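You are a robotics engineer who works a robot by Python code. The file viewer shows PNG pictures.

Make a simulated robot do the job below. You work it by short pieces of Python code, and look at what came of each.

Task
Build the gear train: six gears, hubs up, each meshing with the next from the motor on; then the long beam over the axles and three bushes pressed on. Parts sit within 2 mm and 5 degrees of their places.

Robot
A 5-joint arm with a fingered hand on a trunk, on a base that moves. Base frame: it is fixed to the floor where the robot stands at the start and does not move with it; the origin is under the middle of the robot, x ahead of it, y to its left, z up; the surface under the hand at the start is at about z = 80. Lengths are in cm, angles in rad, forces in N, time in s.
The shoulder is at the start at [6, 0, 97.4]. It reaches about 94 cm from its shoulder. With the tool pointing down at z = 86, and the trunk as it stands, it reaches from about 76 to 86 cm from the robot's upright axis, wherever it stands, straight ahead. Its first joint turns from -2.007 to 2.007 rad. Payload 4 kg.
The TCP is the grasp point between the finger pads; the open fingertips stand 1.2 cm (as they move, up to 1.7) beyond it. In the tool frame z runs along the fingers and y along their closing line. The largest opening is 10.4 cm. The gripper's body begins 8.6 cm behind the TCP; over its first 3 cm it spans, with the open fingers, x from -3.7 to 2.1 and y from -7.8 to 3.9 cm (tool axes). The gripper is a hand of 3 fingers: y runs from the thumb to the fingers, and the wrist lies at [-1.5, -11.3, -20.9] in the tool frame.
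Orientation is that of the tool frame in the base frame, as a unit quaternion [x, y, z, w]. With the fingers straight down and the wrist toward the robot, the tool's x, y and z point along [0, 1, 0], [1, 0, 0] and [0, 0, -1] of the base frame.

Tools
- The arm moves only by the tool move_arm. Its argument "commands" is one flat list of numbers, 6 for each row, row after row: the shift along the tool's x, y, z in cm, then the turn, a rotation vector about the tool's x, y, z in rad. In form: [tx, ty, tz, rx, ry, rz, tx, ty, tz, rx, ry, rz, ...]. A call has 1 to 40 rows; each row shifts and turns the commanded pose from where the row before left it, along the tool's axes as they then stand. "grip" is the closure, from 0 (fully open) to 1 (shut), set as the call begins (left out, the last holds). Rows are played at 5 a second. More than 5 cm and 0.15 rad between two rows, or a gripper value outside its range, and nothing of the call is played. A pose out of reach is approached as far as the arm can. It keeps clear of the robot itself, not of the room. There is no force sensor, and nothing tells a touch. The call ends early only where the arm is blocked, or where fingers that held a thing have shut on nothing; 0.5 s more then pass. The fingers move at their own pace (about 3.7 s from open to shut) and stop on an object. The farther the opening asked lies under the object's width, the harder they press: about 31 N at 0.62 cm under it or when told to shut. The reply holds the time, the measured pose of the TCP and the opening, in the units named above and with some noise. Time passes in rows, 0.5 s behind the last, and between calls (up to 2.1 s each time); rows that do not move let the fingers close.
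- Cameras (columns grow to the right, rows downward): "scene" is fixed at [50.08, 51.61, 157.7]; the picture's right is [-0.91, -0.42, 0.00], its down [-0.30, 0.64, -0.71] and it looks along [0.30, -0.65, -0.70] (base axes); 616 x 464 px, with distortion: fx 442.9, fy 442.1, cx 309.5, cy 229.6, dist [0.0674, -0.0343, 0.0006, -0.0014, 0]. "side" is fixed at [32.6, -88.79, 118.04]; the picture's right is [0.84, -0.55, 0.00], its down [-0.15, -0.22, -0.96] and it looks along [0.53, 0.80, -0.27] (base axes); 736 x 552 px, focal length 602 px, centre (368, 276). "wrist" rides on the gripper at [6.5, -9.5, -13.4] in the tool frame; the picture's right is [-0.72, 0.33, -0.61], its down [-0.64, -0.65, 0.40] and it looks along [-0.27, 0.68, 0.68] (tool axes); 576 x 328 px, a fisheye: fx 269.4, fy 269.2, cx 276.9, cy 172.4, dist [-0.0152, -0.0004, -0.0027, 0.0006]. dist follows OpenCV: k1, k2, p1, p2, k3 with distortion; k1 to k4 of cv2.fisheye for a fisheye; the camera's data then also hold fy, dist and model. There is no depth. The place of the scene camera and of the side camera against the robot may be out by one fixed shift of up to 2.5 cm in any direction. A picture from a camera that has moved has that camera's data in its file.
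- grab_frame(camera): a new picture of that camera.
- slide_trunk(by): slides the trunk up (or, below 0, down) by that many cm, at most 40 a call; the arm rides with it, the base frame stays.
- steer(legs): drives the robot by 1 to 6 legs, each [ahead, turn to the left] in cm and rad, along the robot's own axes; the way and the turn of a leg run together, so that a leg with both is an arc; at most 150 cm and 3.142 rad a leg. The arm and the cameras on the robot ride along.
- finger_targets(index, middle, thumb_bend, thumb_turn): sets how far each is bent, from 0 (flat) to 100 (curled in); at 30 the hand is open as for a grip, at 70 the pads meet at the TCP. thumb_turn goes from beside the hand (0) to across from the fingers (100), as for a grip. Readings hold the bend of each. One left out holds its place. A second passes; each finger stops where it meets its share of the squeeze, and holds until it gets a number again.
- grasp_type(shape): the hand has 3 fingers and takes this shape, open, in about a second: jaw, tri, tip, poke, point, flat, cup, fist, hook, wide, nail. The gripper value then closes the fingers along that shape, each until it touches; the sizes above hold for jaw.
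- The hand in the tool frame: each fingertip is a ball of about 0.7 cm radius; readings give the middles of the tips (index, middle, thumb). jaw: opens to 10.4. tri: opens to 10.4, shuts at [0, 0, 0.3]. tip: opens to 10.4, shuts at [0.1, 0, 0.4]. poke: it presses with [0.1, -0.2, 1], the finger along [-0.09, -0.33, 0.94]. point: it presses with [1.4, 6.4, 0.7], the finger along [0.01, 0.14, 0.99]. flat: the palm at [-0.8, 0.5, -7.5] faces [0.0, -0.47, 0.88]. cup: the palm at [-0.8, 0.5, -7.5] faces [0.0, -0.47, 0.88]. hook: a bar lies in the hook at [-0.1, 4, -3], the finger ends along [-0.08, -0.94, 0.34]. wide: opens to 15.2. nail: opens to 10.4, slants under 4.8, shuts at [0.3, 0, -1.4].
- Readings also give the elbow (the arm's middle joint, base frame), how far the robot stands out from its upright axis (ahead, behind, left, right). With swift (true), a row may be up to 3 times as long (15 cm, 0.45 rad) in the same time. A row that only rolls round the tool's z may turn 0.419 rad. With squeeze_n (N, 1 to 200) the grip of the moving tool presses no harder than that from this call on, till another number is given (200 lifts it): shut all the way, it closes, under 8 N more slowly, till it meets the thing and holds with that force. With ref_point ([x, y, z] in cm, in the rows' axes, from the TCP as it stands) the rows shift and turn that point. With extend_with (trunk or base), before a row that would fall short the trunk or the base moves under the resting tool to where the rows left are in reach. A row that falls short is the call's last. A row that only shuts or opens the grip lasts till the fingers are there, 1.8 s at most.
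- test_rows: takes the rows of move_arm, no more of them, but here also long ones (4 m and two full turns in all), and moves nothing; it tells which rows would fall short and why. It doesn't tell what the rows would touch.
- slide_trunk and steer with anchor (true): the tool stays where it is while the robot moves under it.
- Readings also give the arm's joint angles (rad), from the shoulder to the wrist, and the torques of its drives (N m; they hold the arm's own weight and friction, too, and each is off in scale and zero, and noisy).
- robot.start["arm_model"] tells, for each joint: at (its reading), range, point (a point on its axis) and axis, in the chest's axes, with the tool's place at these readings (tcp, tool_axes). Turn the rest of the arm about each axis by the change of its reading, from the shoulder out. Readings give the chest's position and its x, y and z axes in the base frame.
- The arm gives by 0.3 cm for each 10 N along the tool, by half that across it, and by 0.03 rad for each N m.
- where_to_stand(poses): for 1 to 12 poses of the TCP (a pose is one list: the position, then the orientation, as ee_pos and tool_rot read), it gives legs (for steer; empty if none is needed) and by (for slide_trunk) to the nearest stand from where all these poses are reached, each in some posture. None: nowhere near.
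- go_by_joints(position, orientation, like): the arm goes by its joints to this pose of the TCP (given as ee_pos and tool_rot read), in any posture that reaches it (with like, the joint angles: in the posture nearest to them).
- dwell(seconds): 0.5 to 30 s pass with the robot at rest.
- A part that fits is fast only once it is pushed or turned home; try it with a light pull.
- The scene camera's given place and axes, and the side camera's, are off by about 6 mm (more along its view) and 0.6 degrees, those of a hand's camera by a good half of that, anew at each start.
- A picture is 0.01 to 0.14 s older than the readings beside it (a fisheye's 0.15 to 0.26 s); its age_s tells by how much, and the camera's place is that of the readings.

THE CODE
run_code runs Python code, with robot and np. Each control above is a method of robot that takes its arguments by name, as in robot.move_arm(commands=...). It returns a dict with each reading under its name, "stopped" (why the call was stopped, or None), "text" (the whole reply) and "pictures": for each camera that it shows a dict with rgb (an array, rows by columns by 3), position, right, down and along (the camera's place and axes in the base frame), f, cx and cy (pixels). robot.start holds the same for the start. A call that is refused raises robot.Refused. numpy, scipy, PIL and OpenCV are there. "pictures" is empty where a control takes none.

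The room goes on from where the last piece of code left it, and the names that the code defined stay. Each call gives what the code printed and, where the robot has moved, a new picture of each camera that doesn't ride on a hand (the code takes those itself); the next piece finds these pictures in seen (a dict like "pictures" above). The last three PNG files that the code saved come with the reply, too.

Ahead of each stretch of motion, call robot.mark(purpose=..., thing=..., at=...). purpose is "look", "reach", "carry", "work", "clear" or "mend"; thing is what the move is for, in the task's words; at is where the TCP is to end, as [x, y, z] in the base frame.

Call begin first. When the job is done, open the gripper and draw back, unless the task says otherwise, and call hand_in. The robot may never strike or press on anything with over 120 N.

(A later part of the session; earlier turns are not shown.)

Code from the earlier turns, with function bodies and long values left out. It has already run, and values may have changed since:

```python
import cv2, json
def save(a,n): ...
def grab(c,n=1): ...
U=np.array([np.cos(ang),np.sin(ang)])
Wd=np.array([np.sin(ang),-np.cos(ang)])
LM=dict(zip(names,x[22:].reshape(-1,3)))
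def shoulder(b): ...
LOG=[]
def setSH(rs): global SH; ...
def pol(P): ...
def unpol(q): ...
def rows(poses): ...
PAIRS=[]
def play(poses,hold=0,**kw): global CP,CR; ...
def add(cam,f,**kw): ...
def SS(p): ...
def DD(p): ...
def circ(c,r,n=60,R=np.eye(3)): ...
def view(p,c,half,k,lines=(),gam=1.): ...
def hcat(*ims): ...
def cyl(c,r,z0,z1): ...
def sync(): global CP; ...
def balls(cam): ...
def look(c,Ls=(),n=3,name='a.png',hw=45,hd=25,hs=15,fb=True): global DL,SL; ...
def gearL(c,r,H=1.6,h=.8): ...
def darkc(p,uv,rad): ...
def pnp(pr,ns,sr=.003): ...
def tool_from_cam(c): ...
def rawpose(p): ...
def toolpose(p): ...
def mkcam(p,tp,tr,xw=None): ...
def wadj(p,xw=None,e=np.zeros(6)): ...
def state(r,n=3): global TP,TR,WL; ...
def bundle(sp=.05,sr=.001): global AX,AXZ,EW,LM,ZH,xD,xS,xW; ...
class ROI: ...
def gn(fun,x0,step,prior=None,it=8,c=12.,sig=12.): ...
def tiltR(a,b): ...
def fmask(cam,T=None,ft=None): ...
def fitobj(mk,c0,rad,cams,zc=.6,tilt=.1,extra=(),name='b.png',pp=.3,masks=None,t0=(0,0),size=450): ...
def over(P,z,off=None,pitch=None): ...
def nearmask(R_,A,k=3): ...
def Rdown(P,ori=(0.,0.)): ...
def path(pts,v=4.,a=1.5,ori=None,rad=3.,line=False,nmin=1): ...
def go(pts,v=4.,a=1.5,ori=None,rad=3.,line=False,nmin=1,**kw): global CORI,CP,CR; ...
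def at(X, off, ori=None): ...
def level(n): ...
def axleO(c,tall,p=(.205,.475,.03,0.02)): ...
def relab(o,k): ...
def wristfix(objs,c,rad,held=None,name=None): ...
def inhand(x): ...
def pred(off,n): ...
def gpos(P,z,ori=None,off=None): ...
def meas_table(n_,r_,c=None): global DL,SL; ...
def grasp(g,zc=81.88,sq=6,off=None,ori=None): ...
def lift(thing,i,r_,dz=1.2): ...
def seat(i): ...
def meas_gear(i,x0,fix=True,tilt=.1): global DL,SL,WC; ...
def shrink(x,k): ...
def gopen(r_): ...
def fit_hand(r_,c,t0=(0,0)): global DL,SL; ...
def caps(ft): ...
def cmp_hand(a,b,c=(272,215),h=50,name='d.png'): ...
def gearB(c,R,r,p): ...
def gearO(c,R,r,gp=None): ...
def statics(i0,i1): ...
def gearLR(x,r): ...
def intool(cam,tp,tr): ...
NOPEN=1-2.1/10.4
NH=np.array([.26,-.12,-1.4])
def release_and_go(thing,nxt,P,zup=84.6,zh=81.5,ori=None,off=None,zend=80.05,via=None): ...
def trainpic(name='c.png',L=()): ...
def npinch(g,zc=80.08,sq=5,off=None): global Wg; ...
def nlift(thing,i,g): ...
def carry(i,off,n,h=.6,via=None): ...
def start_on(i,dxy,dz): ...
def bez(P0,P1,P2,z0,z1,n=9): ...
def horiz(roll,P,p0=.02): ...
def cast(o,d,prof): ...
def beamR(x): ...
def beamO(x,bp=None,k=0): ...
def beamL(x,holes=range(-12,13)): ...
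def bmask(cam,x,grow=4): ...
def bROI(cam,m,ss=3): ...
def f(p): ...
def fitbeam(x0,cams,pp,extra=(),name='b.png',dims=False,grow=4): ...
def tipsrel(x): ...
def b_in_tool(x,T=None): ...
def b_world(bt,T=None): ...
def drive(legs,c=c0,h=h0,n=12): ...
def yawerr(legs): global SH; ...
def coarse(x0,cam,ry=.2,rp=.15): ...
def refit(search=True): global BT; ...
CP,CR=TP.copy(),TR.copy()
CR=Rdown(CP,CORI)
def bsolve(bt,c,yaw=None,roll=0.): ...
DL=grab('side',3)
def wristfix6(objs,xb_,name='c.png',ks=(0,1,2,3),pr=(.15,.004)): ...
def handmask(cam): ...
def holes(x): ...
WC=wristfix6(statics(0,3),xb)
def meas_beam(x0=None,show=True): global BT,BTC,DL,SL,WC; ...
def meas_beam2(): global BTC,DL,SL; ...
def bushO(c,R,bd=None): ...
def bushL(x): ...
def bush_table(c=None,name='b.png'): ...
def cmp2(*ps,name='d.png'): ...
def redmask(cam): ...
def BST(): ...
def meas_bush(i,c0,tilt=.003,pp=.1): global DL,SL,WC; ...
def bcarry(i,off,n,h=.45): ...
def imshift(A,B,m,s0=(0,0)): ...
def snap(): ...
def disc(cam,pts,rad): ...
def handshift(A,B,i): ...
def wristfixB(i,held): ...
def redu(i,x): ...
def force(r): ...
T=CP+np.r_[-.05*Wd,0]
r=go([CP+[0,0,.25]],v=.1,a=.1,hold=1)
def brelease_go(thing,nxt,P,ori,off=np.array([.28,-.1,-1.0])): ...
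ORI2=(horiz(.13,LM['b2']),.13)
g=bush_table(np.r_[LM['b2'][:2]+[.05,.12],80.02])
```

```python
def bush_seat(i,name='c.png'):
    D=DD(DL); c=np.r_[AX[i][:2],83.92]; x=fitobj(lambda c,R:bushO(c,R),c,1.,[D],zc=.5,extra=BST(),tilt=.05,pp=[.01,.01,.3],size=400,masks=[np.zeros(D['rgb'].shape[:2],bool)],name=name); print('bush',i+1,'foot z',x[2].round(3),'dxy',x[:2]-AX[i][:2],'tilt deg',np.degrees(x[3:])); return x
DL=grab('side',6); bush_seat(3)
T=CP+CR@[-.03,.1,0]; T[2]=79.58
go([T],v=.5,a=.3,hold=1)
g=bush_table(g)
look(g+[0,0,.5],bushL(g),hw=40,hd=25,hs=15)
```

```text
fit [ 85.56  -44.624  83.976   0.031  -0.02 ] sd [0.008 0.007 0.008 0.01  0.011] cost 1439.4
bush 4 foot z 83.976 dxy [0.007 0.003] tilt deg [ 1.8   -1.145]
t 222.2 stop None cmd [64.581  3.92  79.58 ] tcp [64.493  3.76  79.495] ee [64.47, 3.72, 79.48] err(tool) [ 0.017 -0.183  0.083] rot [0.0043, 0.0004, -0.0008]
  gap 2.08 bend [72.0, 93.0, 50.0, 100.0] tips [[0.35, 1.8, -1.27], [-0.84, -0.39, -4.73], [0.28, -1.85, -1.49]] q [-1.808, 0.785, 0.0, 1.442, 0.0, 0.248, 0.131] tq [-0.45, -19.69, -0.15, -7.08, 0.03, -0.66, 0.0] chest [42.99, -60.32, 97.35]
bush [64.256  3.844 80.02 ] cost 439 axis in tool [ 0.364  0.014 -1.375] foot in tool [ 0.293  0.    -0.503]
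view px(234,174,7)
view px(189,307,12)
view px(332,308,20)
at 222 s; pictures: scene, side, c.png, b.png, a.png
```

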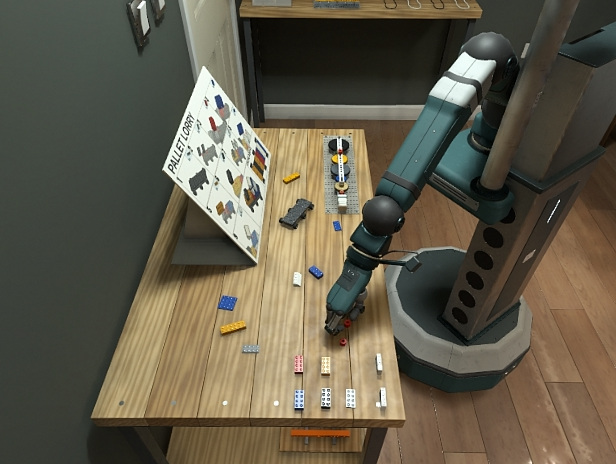

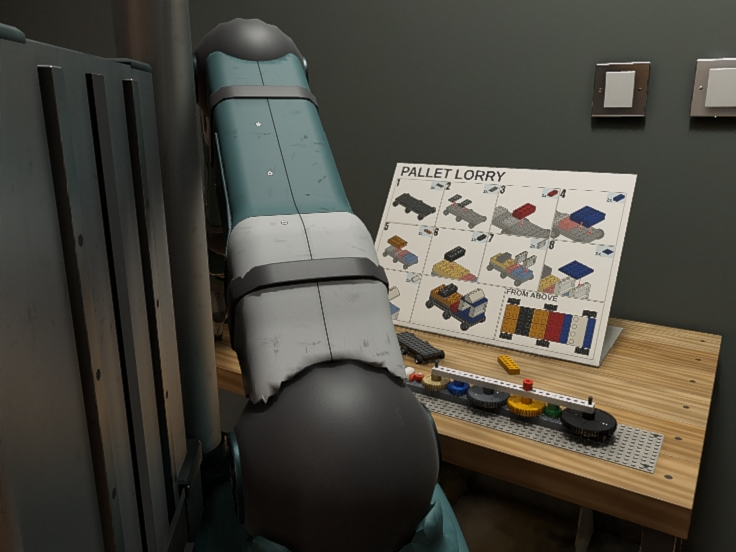

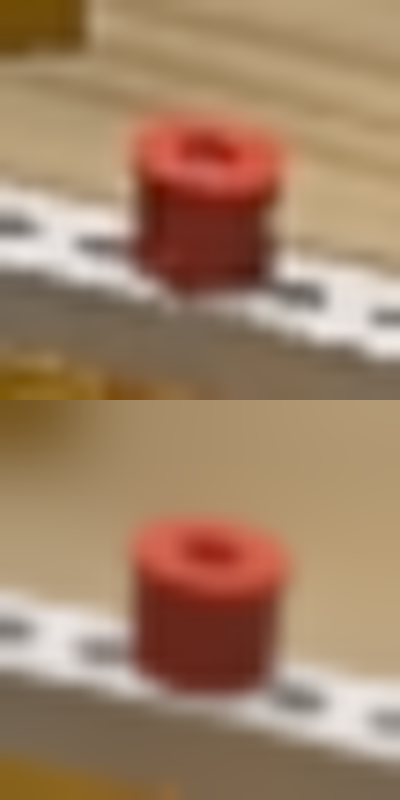

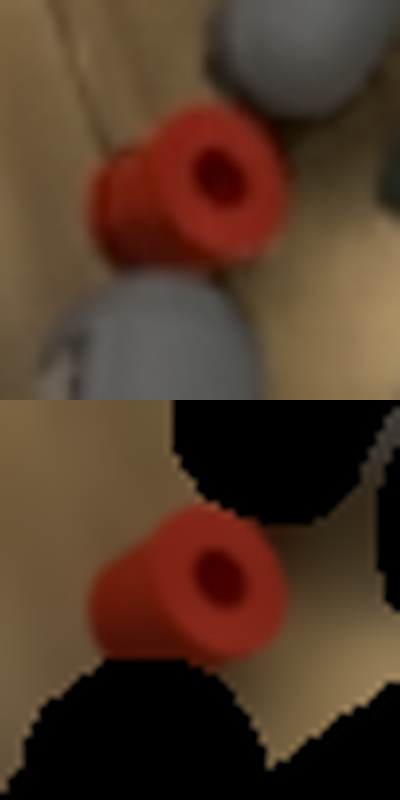

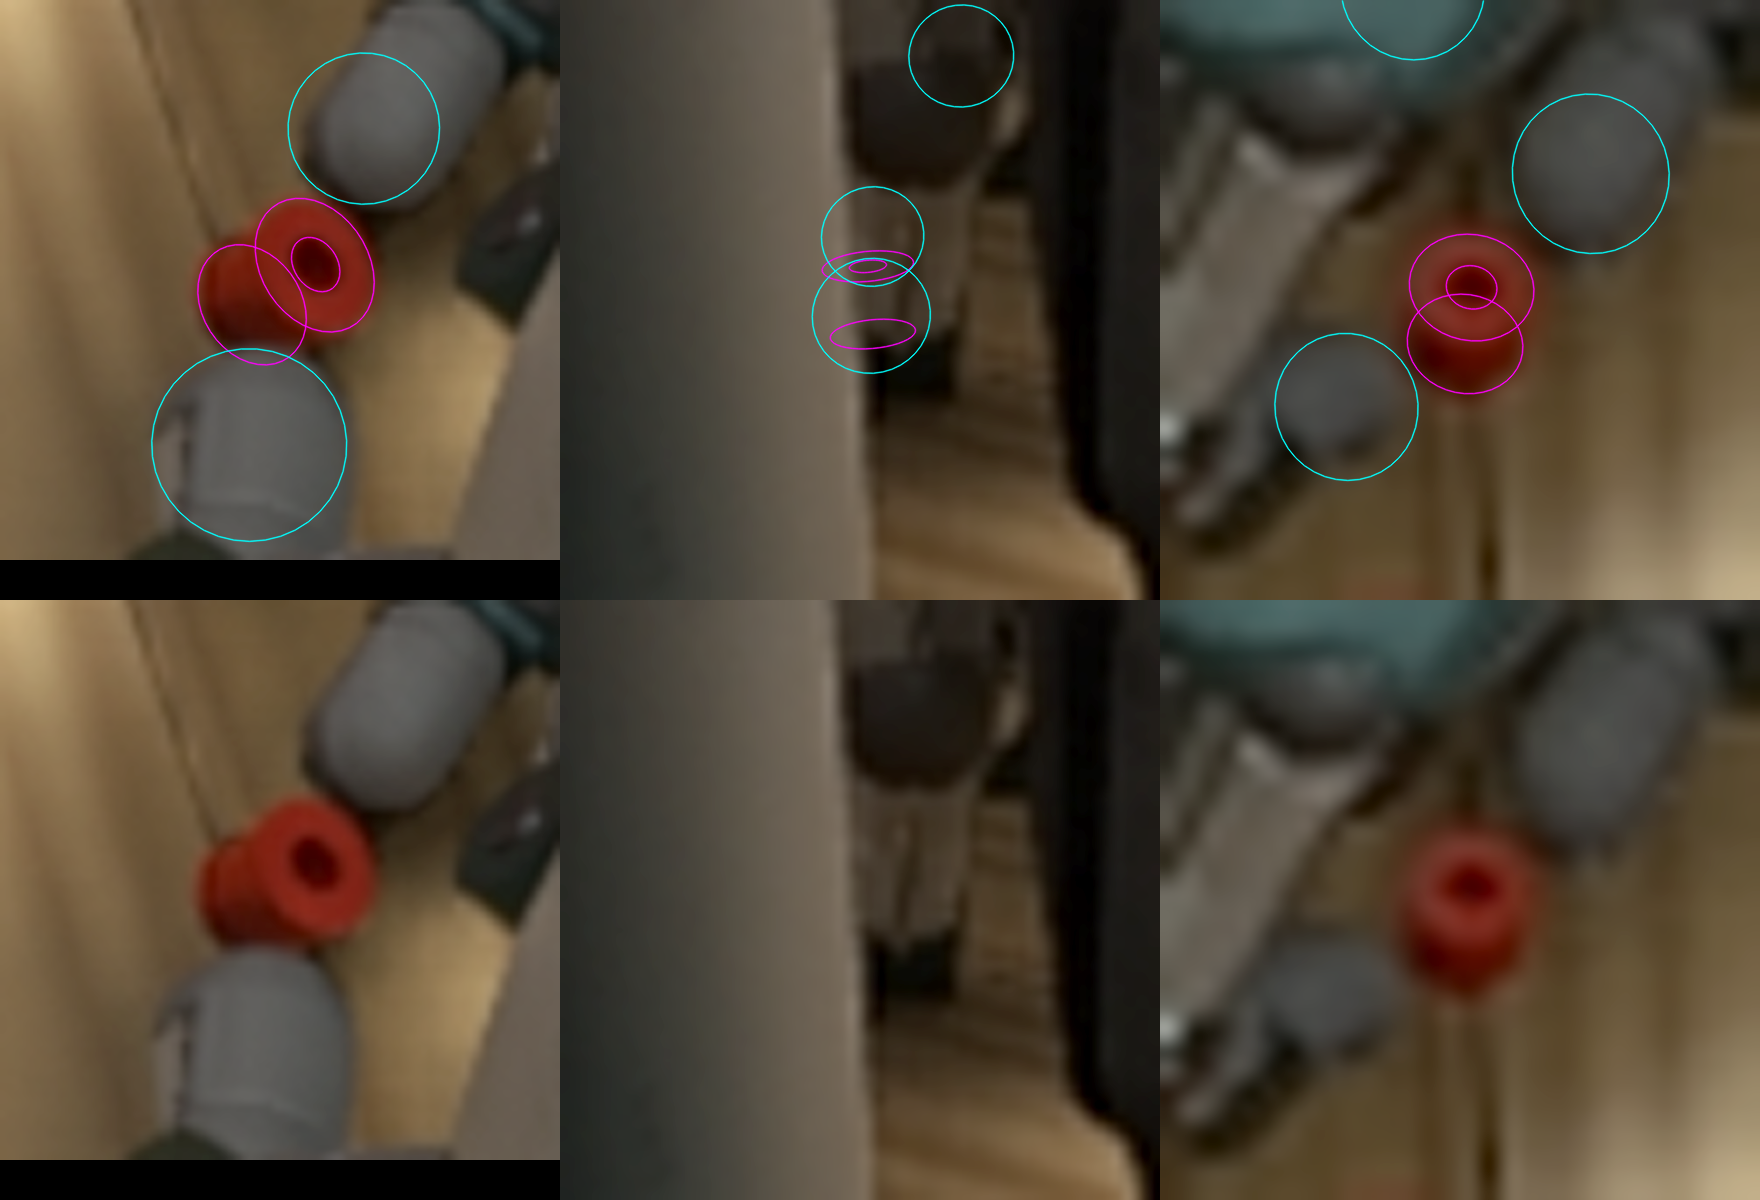

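```python
def bush_table2(c):
    w=wadj(WL); R_=ROI(w,np.array(c)+[0,0,.5],1.15,mask=redmask(w),ss=3)
    p,sd,cs=gn(lambda p:R_.resid(R_.layers([bushO(np.r_[p,80.02],np.eye(3))])),np.array(c[:2]),[.03]*2,[.3,.3],it=12); x=np.r_[p,80.02]; save(R_.show(400),'b.png'); print('foot in tool',TR.T@(x-TP)); return x
r=play([(CP+CR@[.02,.08,0],CR.copy())],hold=5,grip=1.0,squeeze_n=5); Wg=WL
if r['finger_gap']>1.: r=play([],hold=1,grip=1.0); Wg=WL
g=bush_table2(g); off,n=TR.T@(g-TP),TR.T@[0,0,1.]
if .55<r['finger_gap']<1.:
    robot.mark(purpose='carry',thing='second bush',at=gpos(AX[5],83.4,ORI2,NH).tolist())
    go([CP+[0,0,1.5]],v=.6,a=.35,hold=1)
cmp2(Wg,WL)
```

```text
t 224.2 stop None cmd [64.592  4.002 79.583] tcp [64.494  3.799 79.513] ee [64.47, 3.76, 79.49] err(tool) [ 0.012 -0.226  0.066] rot [0.0044, 0.0004, -0.0008]
  gap 0.62 bend [75.0, 99.0, 50.0, 100.0] tips [[0.38, 0.9, -1.31], [-0.91, -0.38, -5.62], [0.21, -1.3, -1.56]] q [-1.808, 0.785, 0.0, 1.44, 0.0, 0.25, 0.131] tq [-0.21, -20.23, -0.25, -6.8, 0.05, -0.73, 0.03] chest [42.99, -60.32, 97.35]
foot in tool [ 0.334 -0.075 -0.482]
t 225.3 stop None cmd [64.592  4.002 81.083] tcp [64.576  3.931 80.906] ee [64.59, 3.94, 80.87] err(tool) [-0.025 -0.075  0.174] rot [0.0044, 0.0002, -0.0009]
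  gap 0.62 bend [75.0, 99.0, 50.0, 100.0] tips [[0.38, 0.9, -1.31], [-0.93, -0.34, -5.63], [0.21, -1.3, -1.56]] q [-1.808, 0.764, 0.0, 1.433, 0.0, 0.278, 0.131] tq [-0.29, -20.15, -0.21, -7.17, 0.06, -0.64, 0.01] chest [42.99, -60.32, 97.35]
view px(249,188,12)
view px(249,188,12)
at 225 s; pictures: scene, side, b.png, d.png
```

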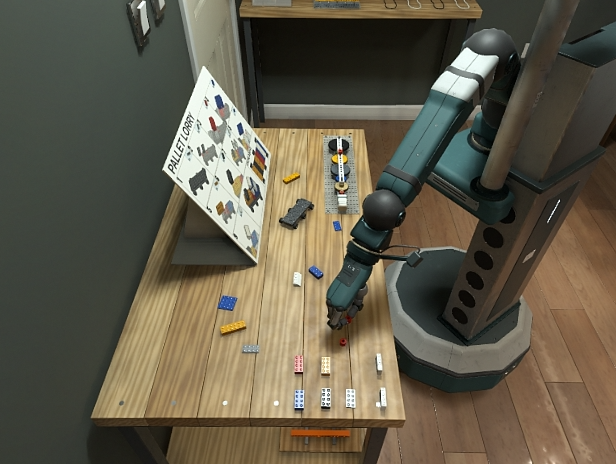

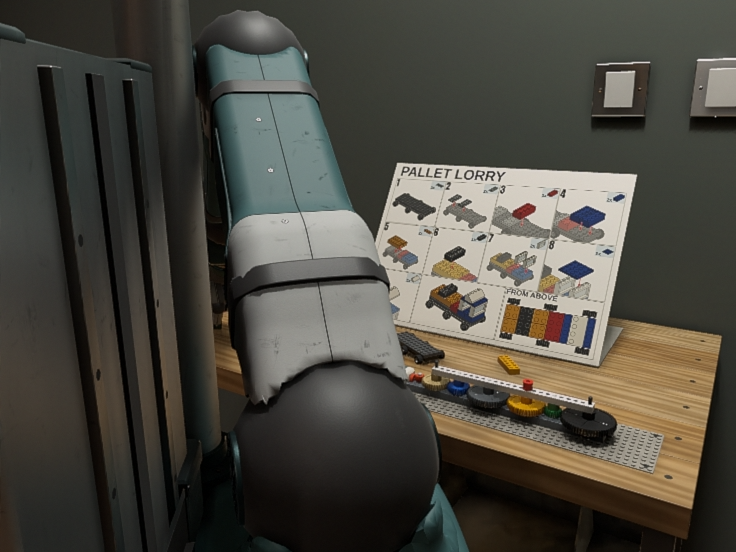

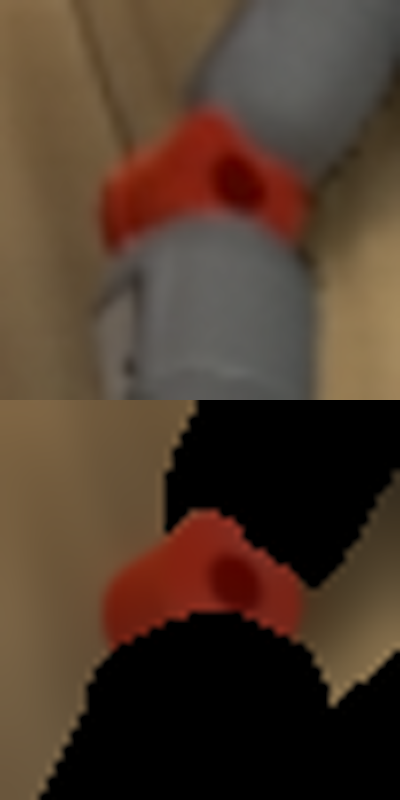

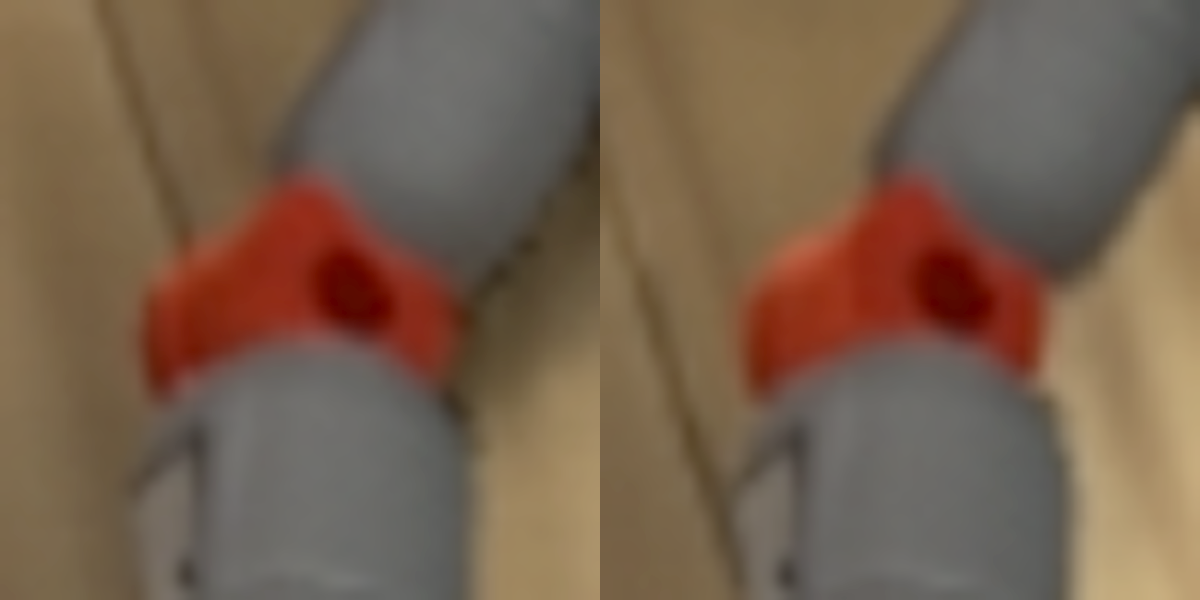

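```python
def bcarry(i,off,n,h=.4,bias=(.12,.04)):
    ori=level(n); T=at(AX[i]+[0,0,h],off,ori)+np.r_[bias[0]*U+bias[1]*Wd,0]
    go([CP+np.r_[Wd,4.5],np.r_[T[:2]-1.5*Wd,86.6],T],v=3.2,a=.7,rad=2.5,ori=ori,hold=3,line=True)
    x=meas_bush(i,TP+TR@off); redu(i,x); return x
x=bcarry(5,off,n)
```

```text
t 231.0 stop None cmd [ 88.738 -51.467  84.696] tcp [ 88.679 -51.579  84.757] ee [88.67, -51.6, 84.71] err(tool) [-0.098 -0.072 -0.07 ] rot [0.0027, -0.0041, -0.0071]
  gap 0.61 bend [75.0, 99.0, 50.0, 100.0] tips [[0.36, 0.95, -1.38], [-0.93, -0.34, -5.63], [0.24, -1.4, -1.4]] q [-0.74, 0.051, 0.0, 2.428, 0.0, 0.0, 0.124] tq [-0.05, -8.56, -0.06, -5.86, 0.09, -0.7, -0.01] chest [42.99, -60.34, 97.35]
wrist shift [-0.115  0.109 -0.108]
fit [ 88.425 -51.159  85.105   0.005  -0.001] sd [0.008 0.004 0.007 0.003 0.003] cost 4440.0
foot vs axle top: u -0.043 w -0.065 z 0.303 | predicted u -0.040 w -0.032 z 0.352 | above beam 1.225 | in tool [ 0.361 -0.088 -0.431]
view px(235,185,9)
view px(570,374,15)
view px(327,123,25)
view px(235,185,9)
view px(570,374,15)
view px(327,123,25)
scene blob u -0.103
at 231 s; pictures: scene, side, b.png, c.png, a.png
```

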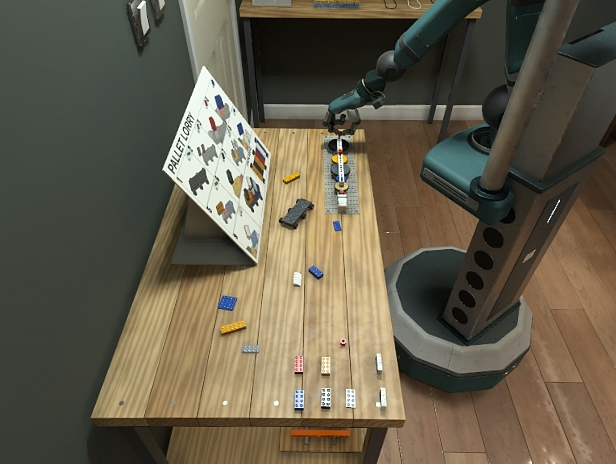

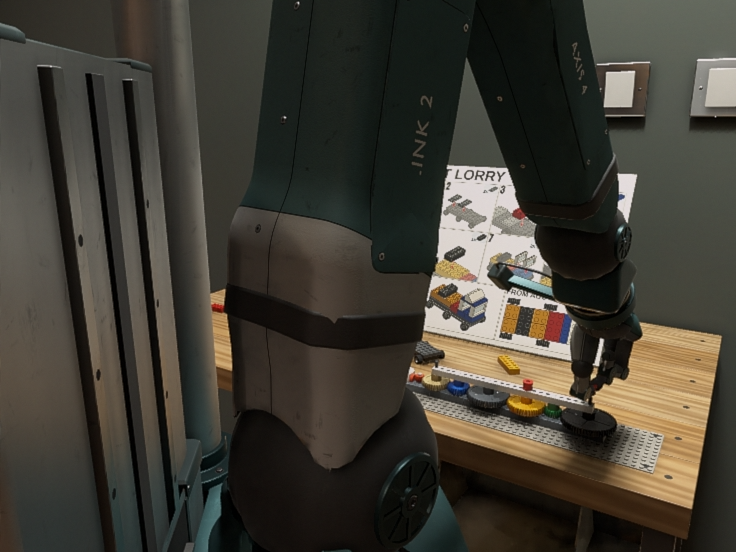

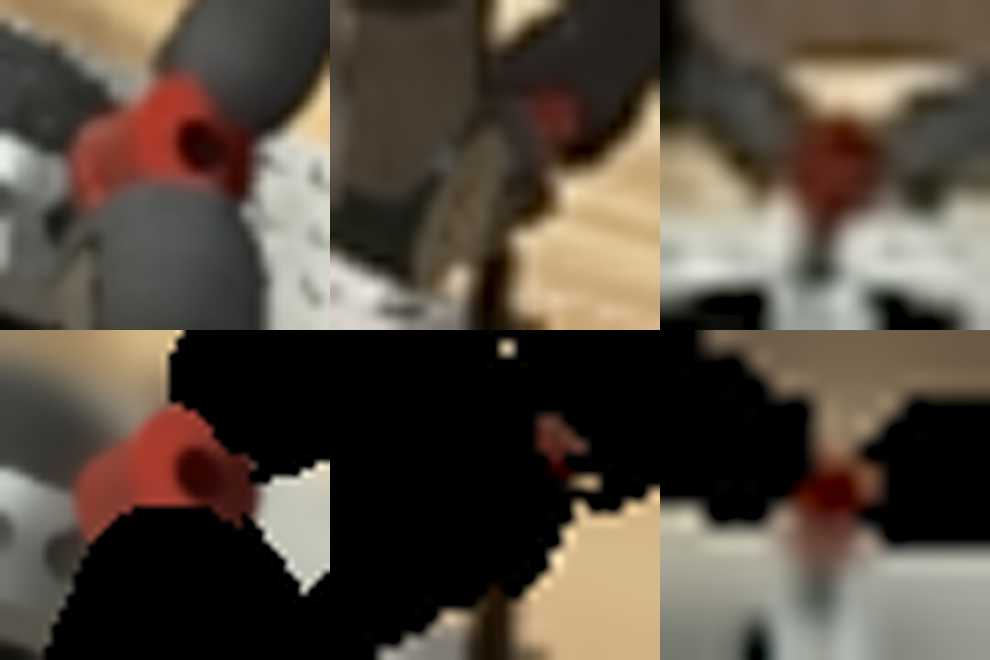

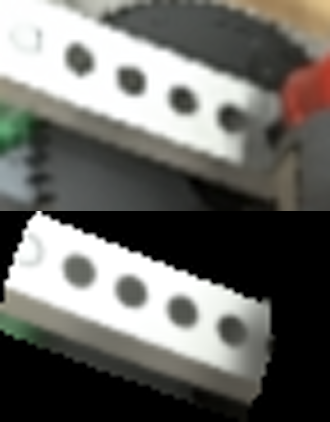

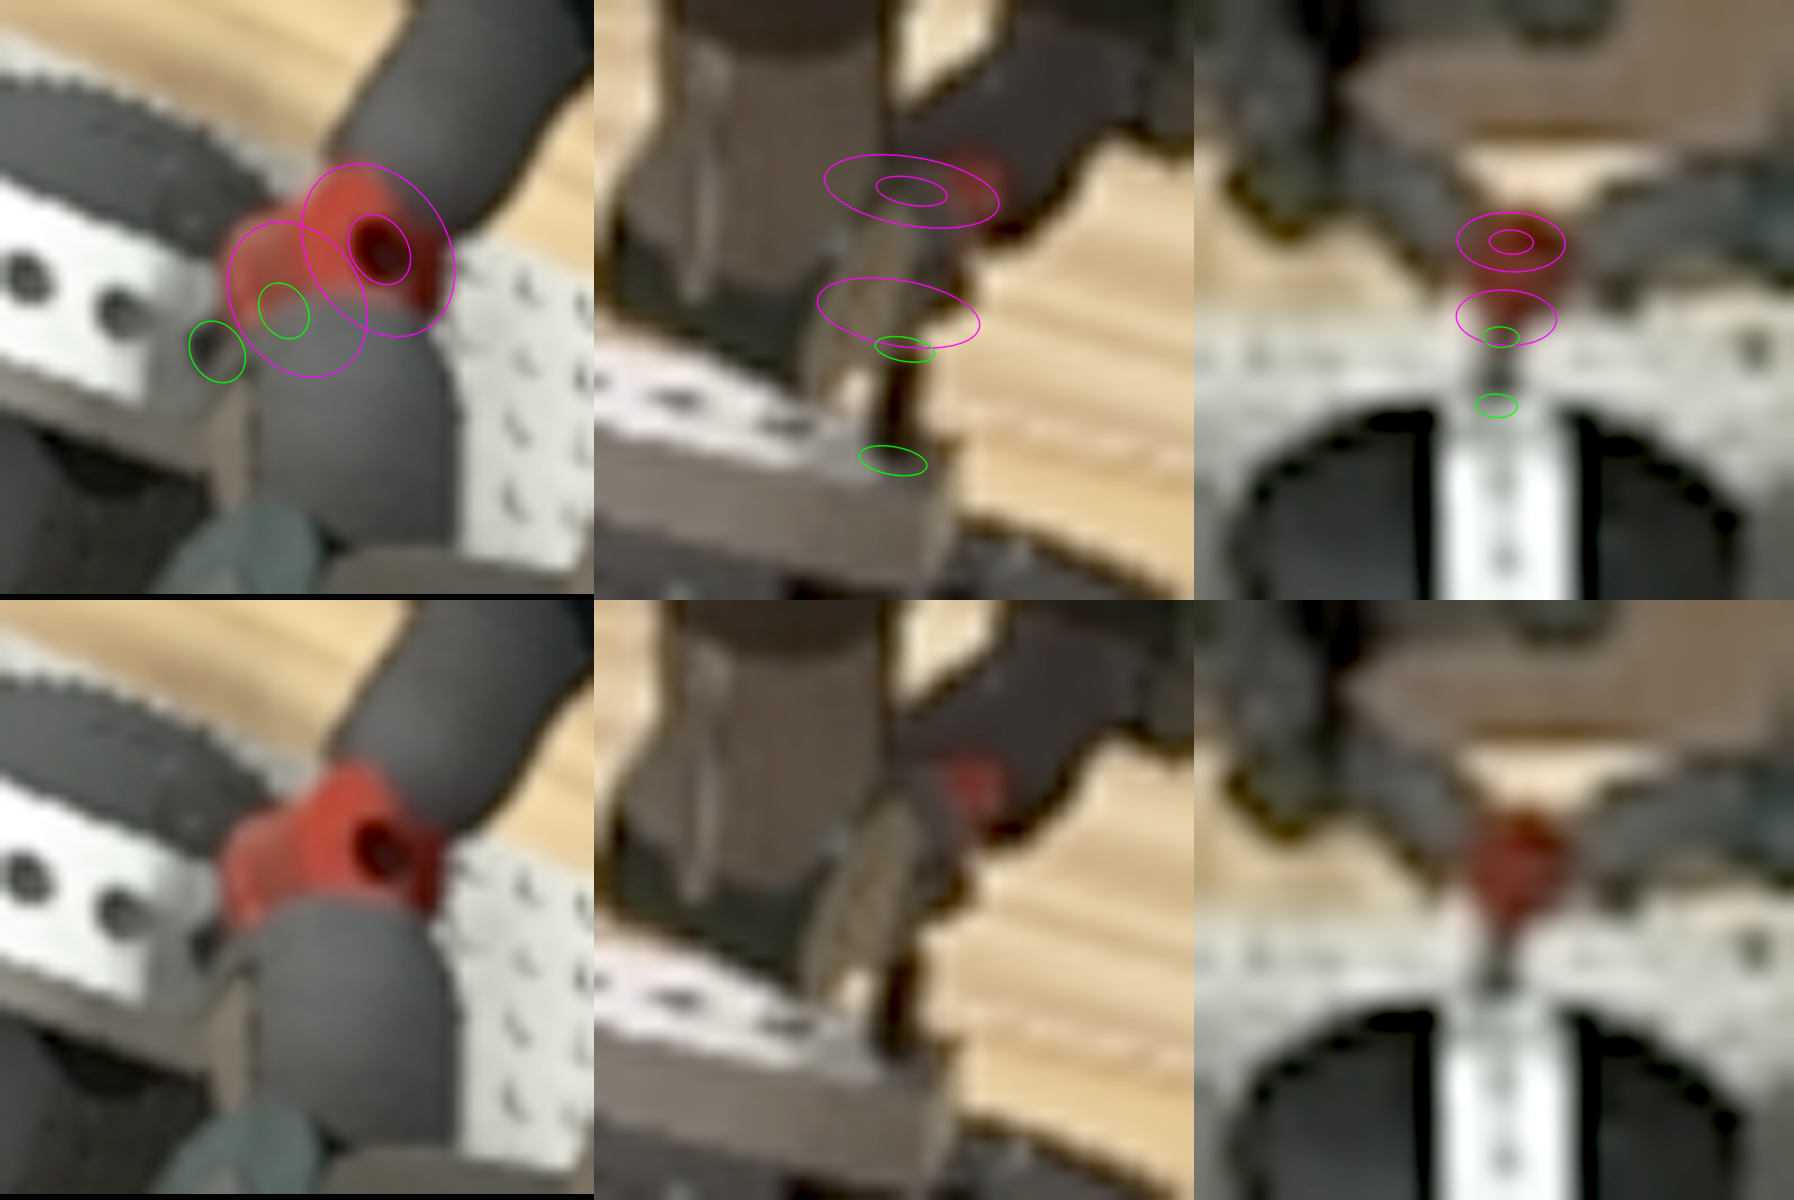

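```python
robot.mark(purpose='work',thing='second bush',at=[CP[0],CP[1],83.4])
TQ0=np.array(LOG[-1]['joint torques']); d=0.0*U+.085*Wd
r=go([CP+np.r_[d,-.12],CP+np.r_[d,-.58]],v=.12,a=.1,rad=.05,hold=1); F=force(r)
x=meas_bush(5,TP+TR@off); redu(5,x)
```

```text
t 232.9 stop None cmd [ 88.773 -51.544  84.116] tcp [ 88.715 -51.572  84.232] ee [88.7, -51.57, 84.24] err(tool) [-0.01  -0.06  -0.118] rot [0.0027, -0.0037, -0.0066]
  gap 0.64 bend [75.0, 99.0, 50.0, 100.0] tips [[0.45, 0.92, -1.26], [-0.93, -0.34, -5.63], [0.3, -1.42, -1.49]] q [-0.738, 0.068, 0.0, 2.433, 0.0, -0.021, 0.124] tq [-0.24, -7.87, 0.04, -3.71, 0.07, -0.09, -0.03] chest [42.99, -60.34, 97.35]
dtq [-0.19  0.69  0.1   2.15 -0.02  0.61 -0.02] ~N 3.5 lag z 0.116
wrist shift [-0.083  0.051 -0.073]
fit [ 88.376 -51.15   84.818   0.004  -0.001] sd [0.011 0.005 0.012 0.003 0.003] cost 4286.3
foot vs axle top: u -0.084 w -0.093 z 0.015 | predicted u 0.001 w 0.043 z -0.138 | above beam 0.938 | in tool [ 0.452 -0.194 -0.629]
view px(235,184,9)
view px(569,377,15)
view px(327,124,25)
view px(235,184,9)
view px(569,377,15)
view px(327,124,25)
scene blob u -0.012
at 233 s; pictures: scene, side, b.png, c.png, a.png
```

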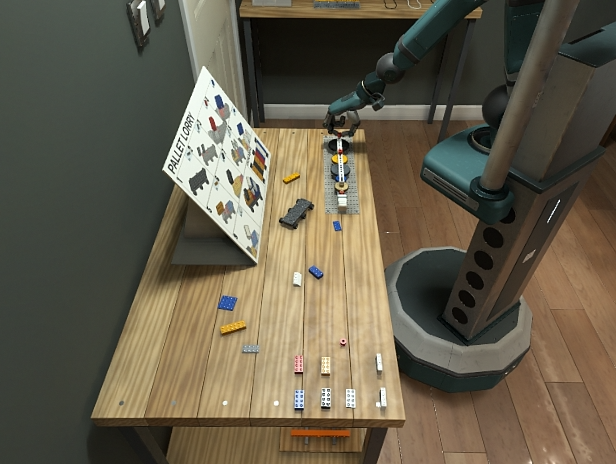

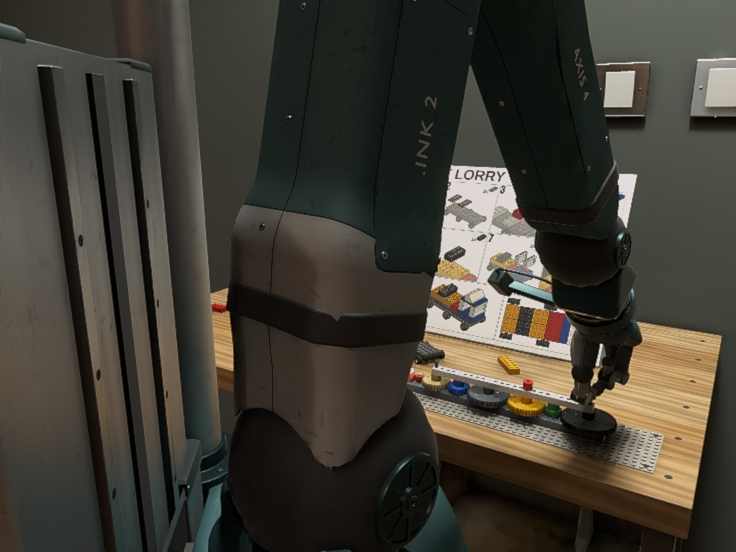

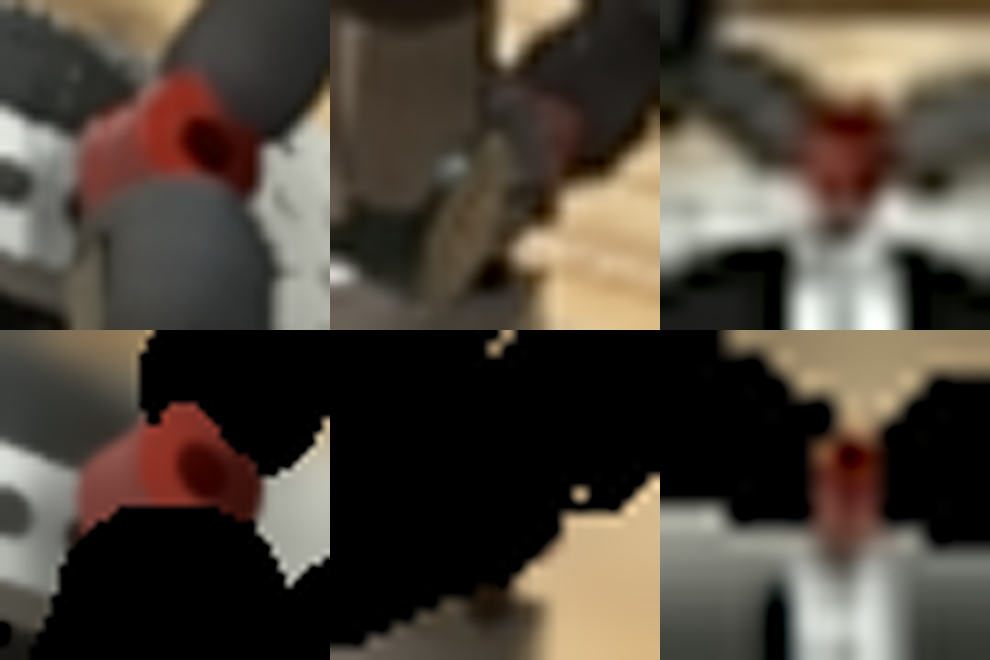

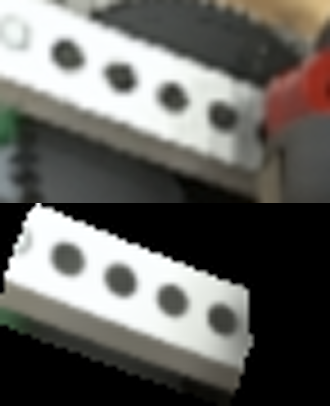

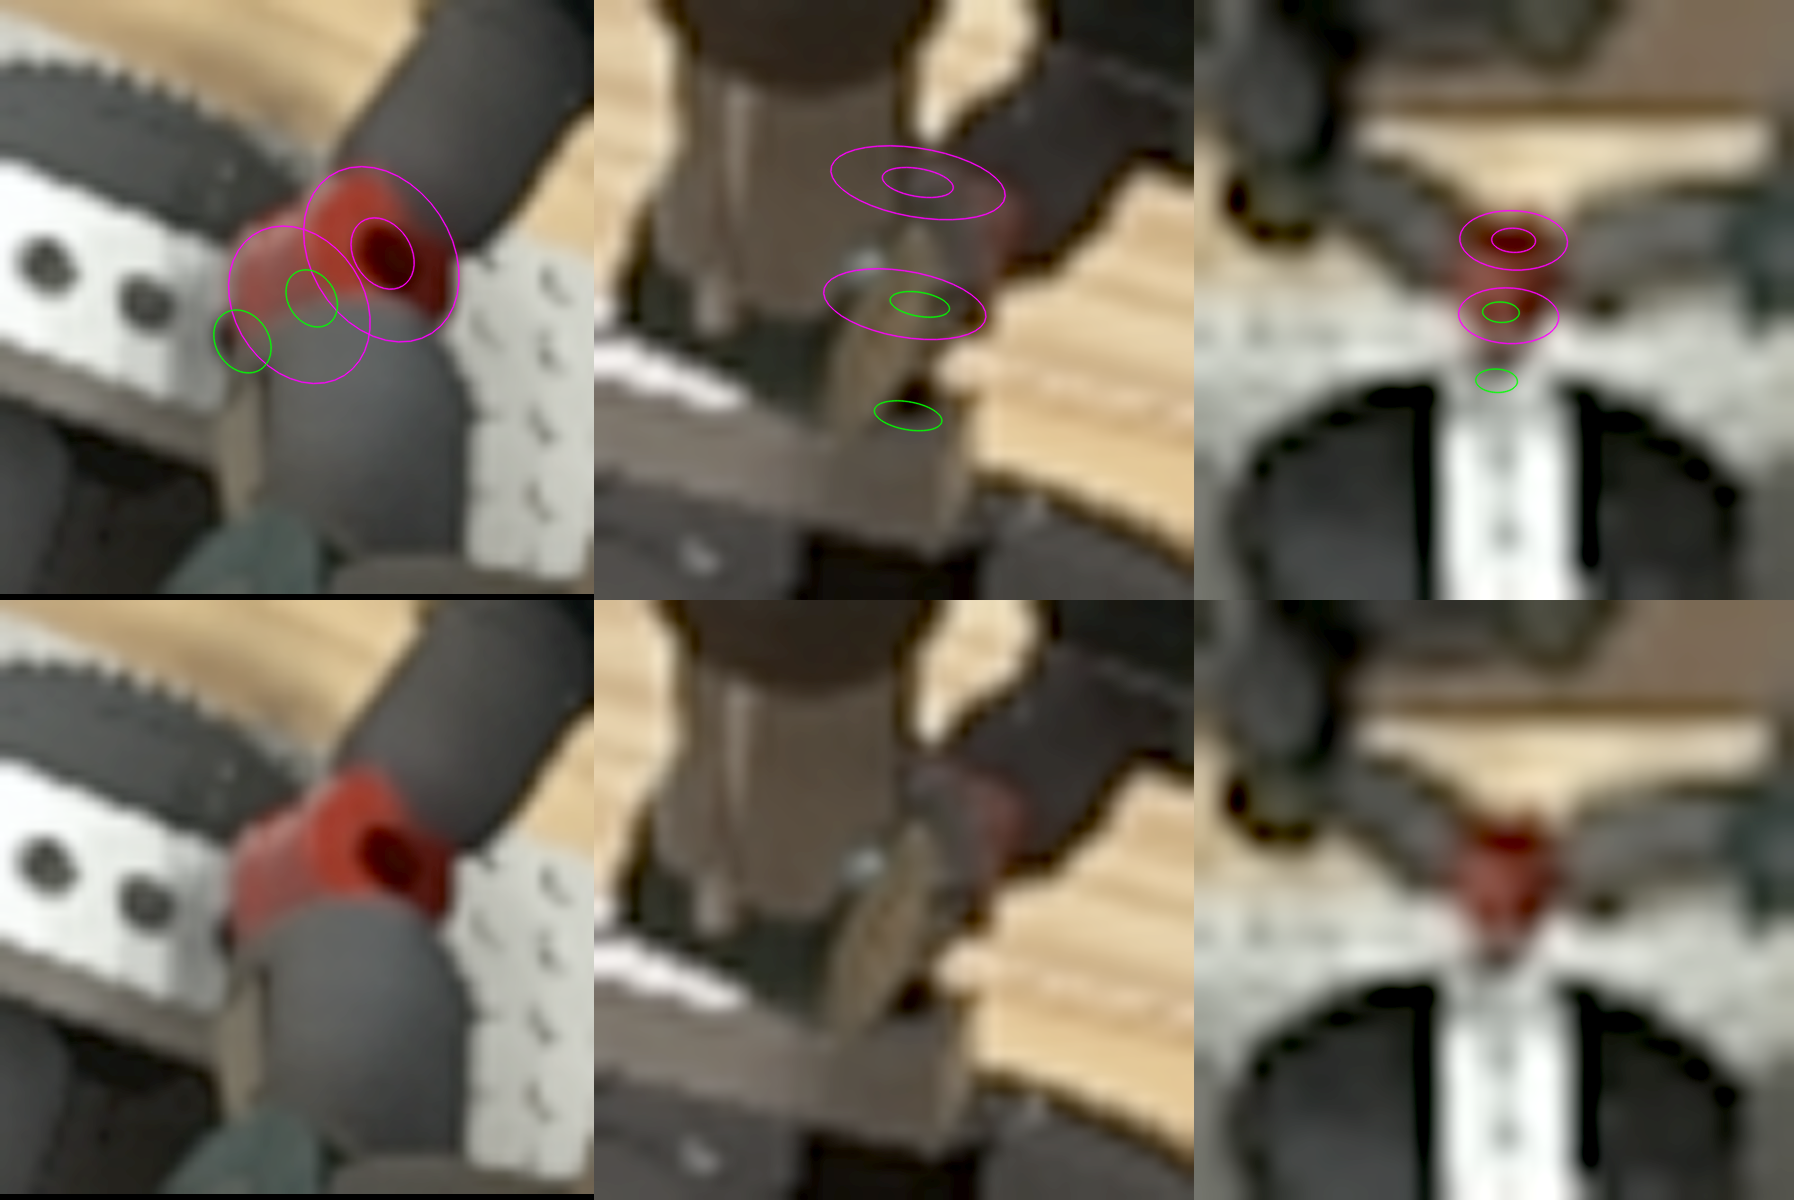

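```python
def tightmask(cam):
    f=cam['f32']; red=(f[...,0]>1.5*f[...,1]+4)&(f[...,0]>1.6*f[...,2]+4); bright=cv2.erode((f.mean(-1)>95).astype(np.uint8),np.ones((2,2),np.uint8))>0
    return handmask(cam)&~red&~(bright&(cam.get('model')!='fisheye'))
def bushO(c,R,bd=None):
    return (np.array(c),R,[(0,.58),(.17,.58),(.17,.53),(.83,.53),(.83,.6),(1.,.6),(1.,.25),(1.,0)],[1,1,1,1,2,3,4])
DL=grab('side',8);SL=grab('scene',8); cams=[WC,DD(DL),SS(SL)]
for t in (0.,.2,.35):
    tv=t*np.array([-Wd[1],Wd[0]]); c0=np.r_[AX[5][:2],84.72]
    xx=fitobj(lambda c,R:bushO(c,R),c0,1.,cams,zc=.4,extra=BST(),tilt=.3,pp=.15,size=330,masks=[tightmask(c) for c in cams],t0=tv)
    d=xx[:3]-AX[5]; nn=tiltR(*xx[3:])[:,2]; print('u %.3f w %.3f z %.3f lean u %.3f w %.3f'%(d[:2]@U,d[:2]@Wd,d[2],nn[:2]@U,nn[:2]@Wd))
Ls=bushL(xx)+[(circ(AX[5],.21),(0,255,0))]
save(np.vstack([hcat(*[view(cm,xx[:3]+[0,0,.4],h,300//h,L,.6) for cm,h in zip(cams,(25,15,10))]) for L in(Ls,())]),'a.png'); cmp2(Wg,PAIRS[-2][0],WL)
```

```text
fit [ 88.451 -51.141  84.769   0.066  -0.017] sd [0.009 0.005 0.007 0.007 0.01 ] cost 4813.1
u -0.012 w -0.071 z -0.033 lean u -0.043 w 0.053
fit [ 88.508 -51.086  84.665   0.288   0.095] sd [0.011 0.006 0.008 0.008 0.01 ] cost 4905.5
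u 0.063 w -0.097 z -0.138 lean u -0.033 w 0.296
fit [ 88.532 -50.989  84.764   0.596   0.083] sd [0.011 0.006 0.007 0.008 0.01 ] cost 4937.7
u 0.125 w -0.175 z -0.039 lean u -0.163 w 0.542
view px(245,187,12)
view px(574,378,20)
view px(328,125,30)
view px(245,187,12)
view px(574,378,20)
view px(328,125,30)
view px(249,188,12)
view px(249,188,12)
view px(249,188,12)
at 233 s; pictures: b.png, a.png, d.png
```

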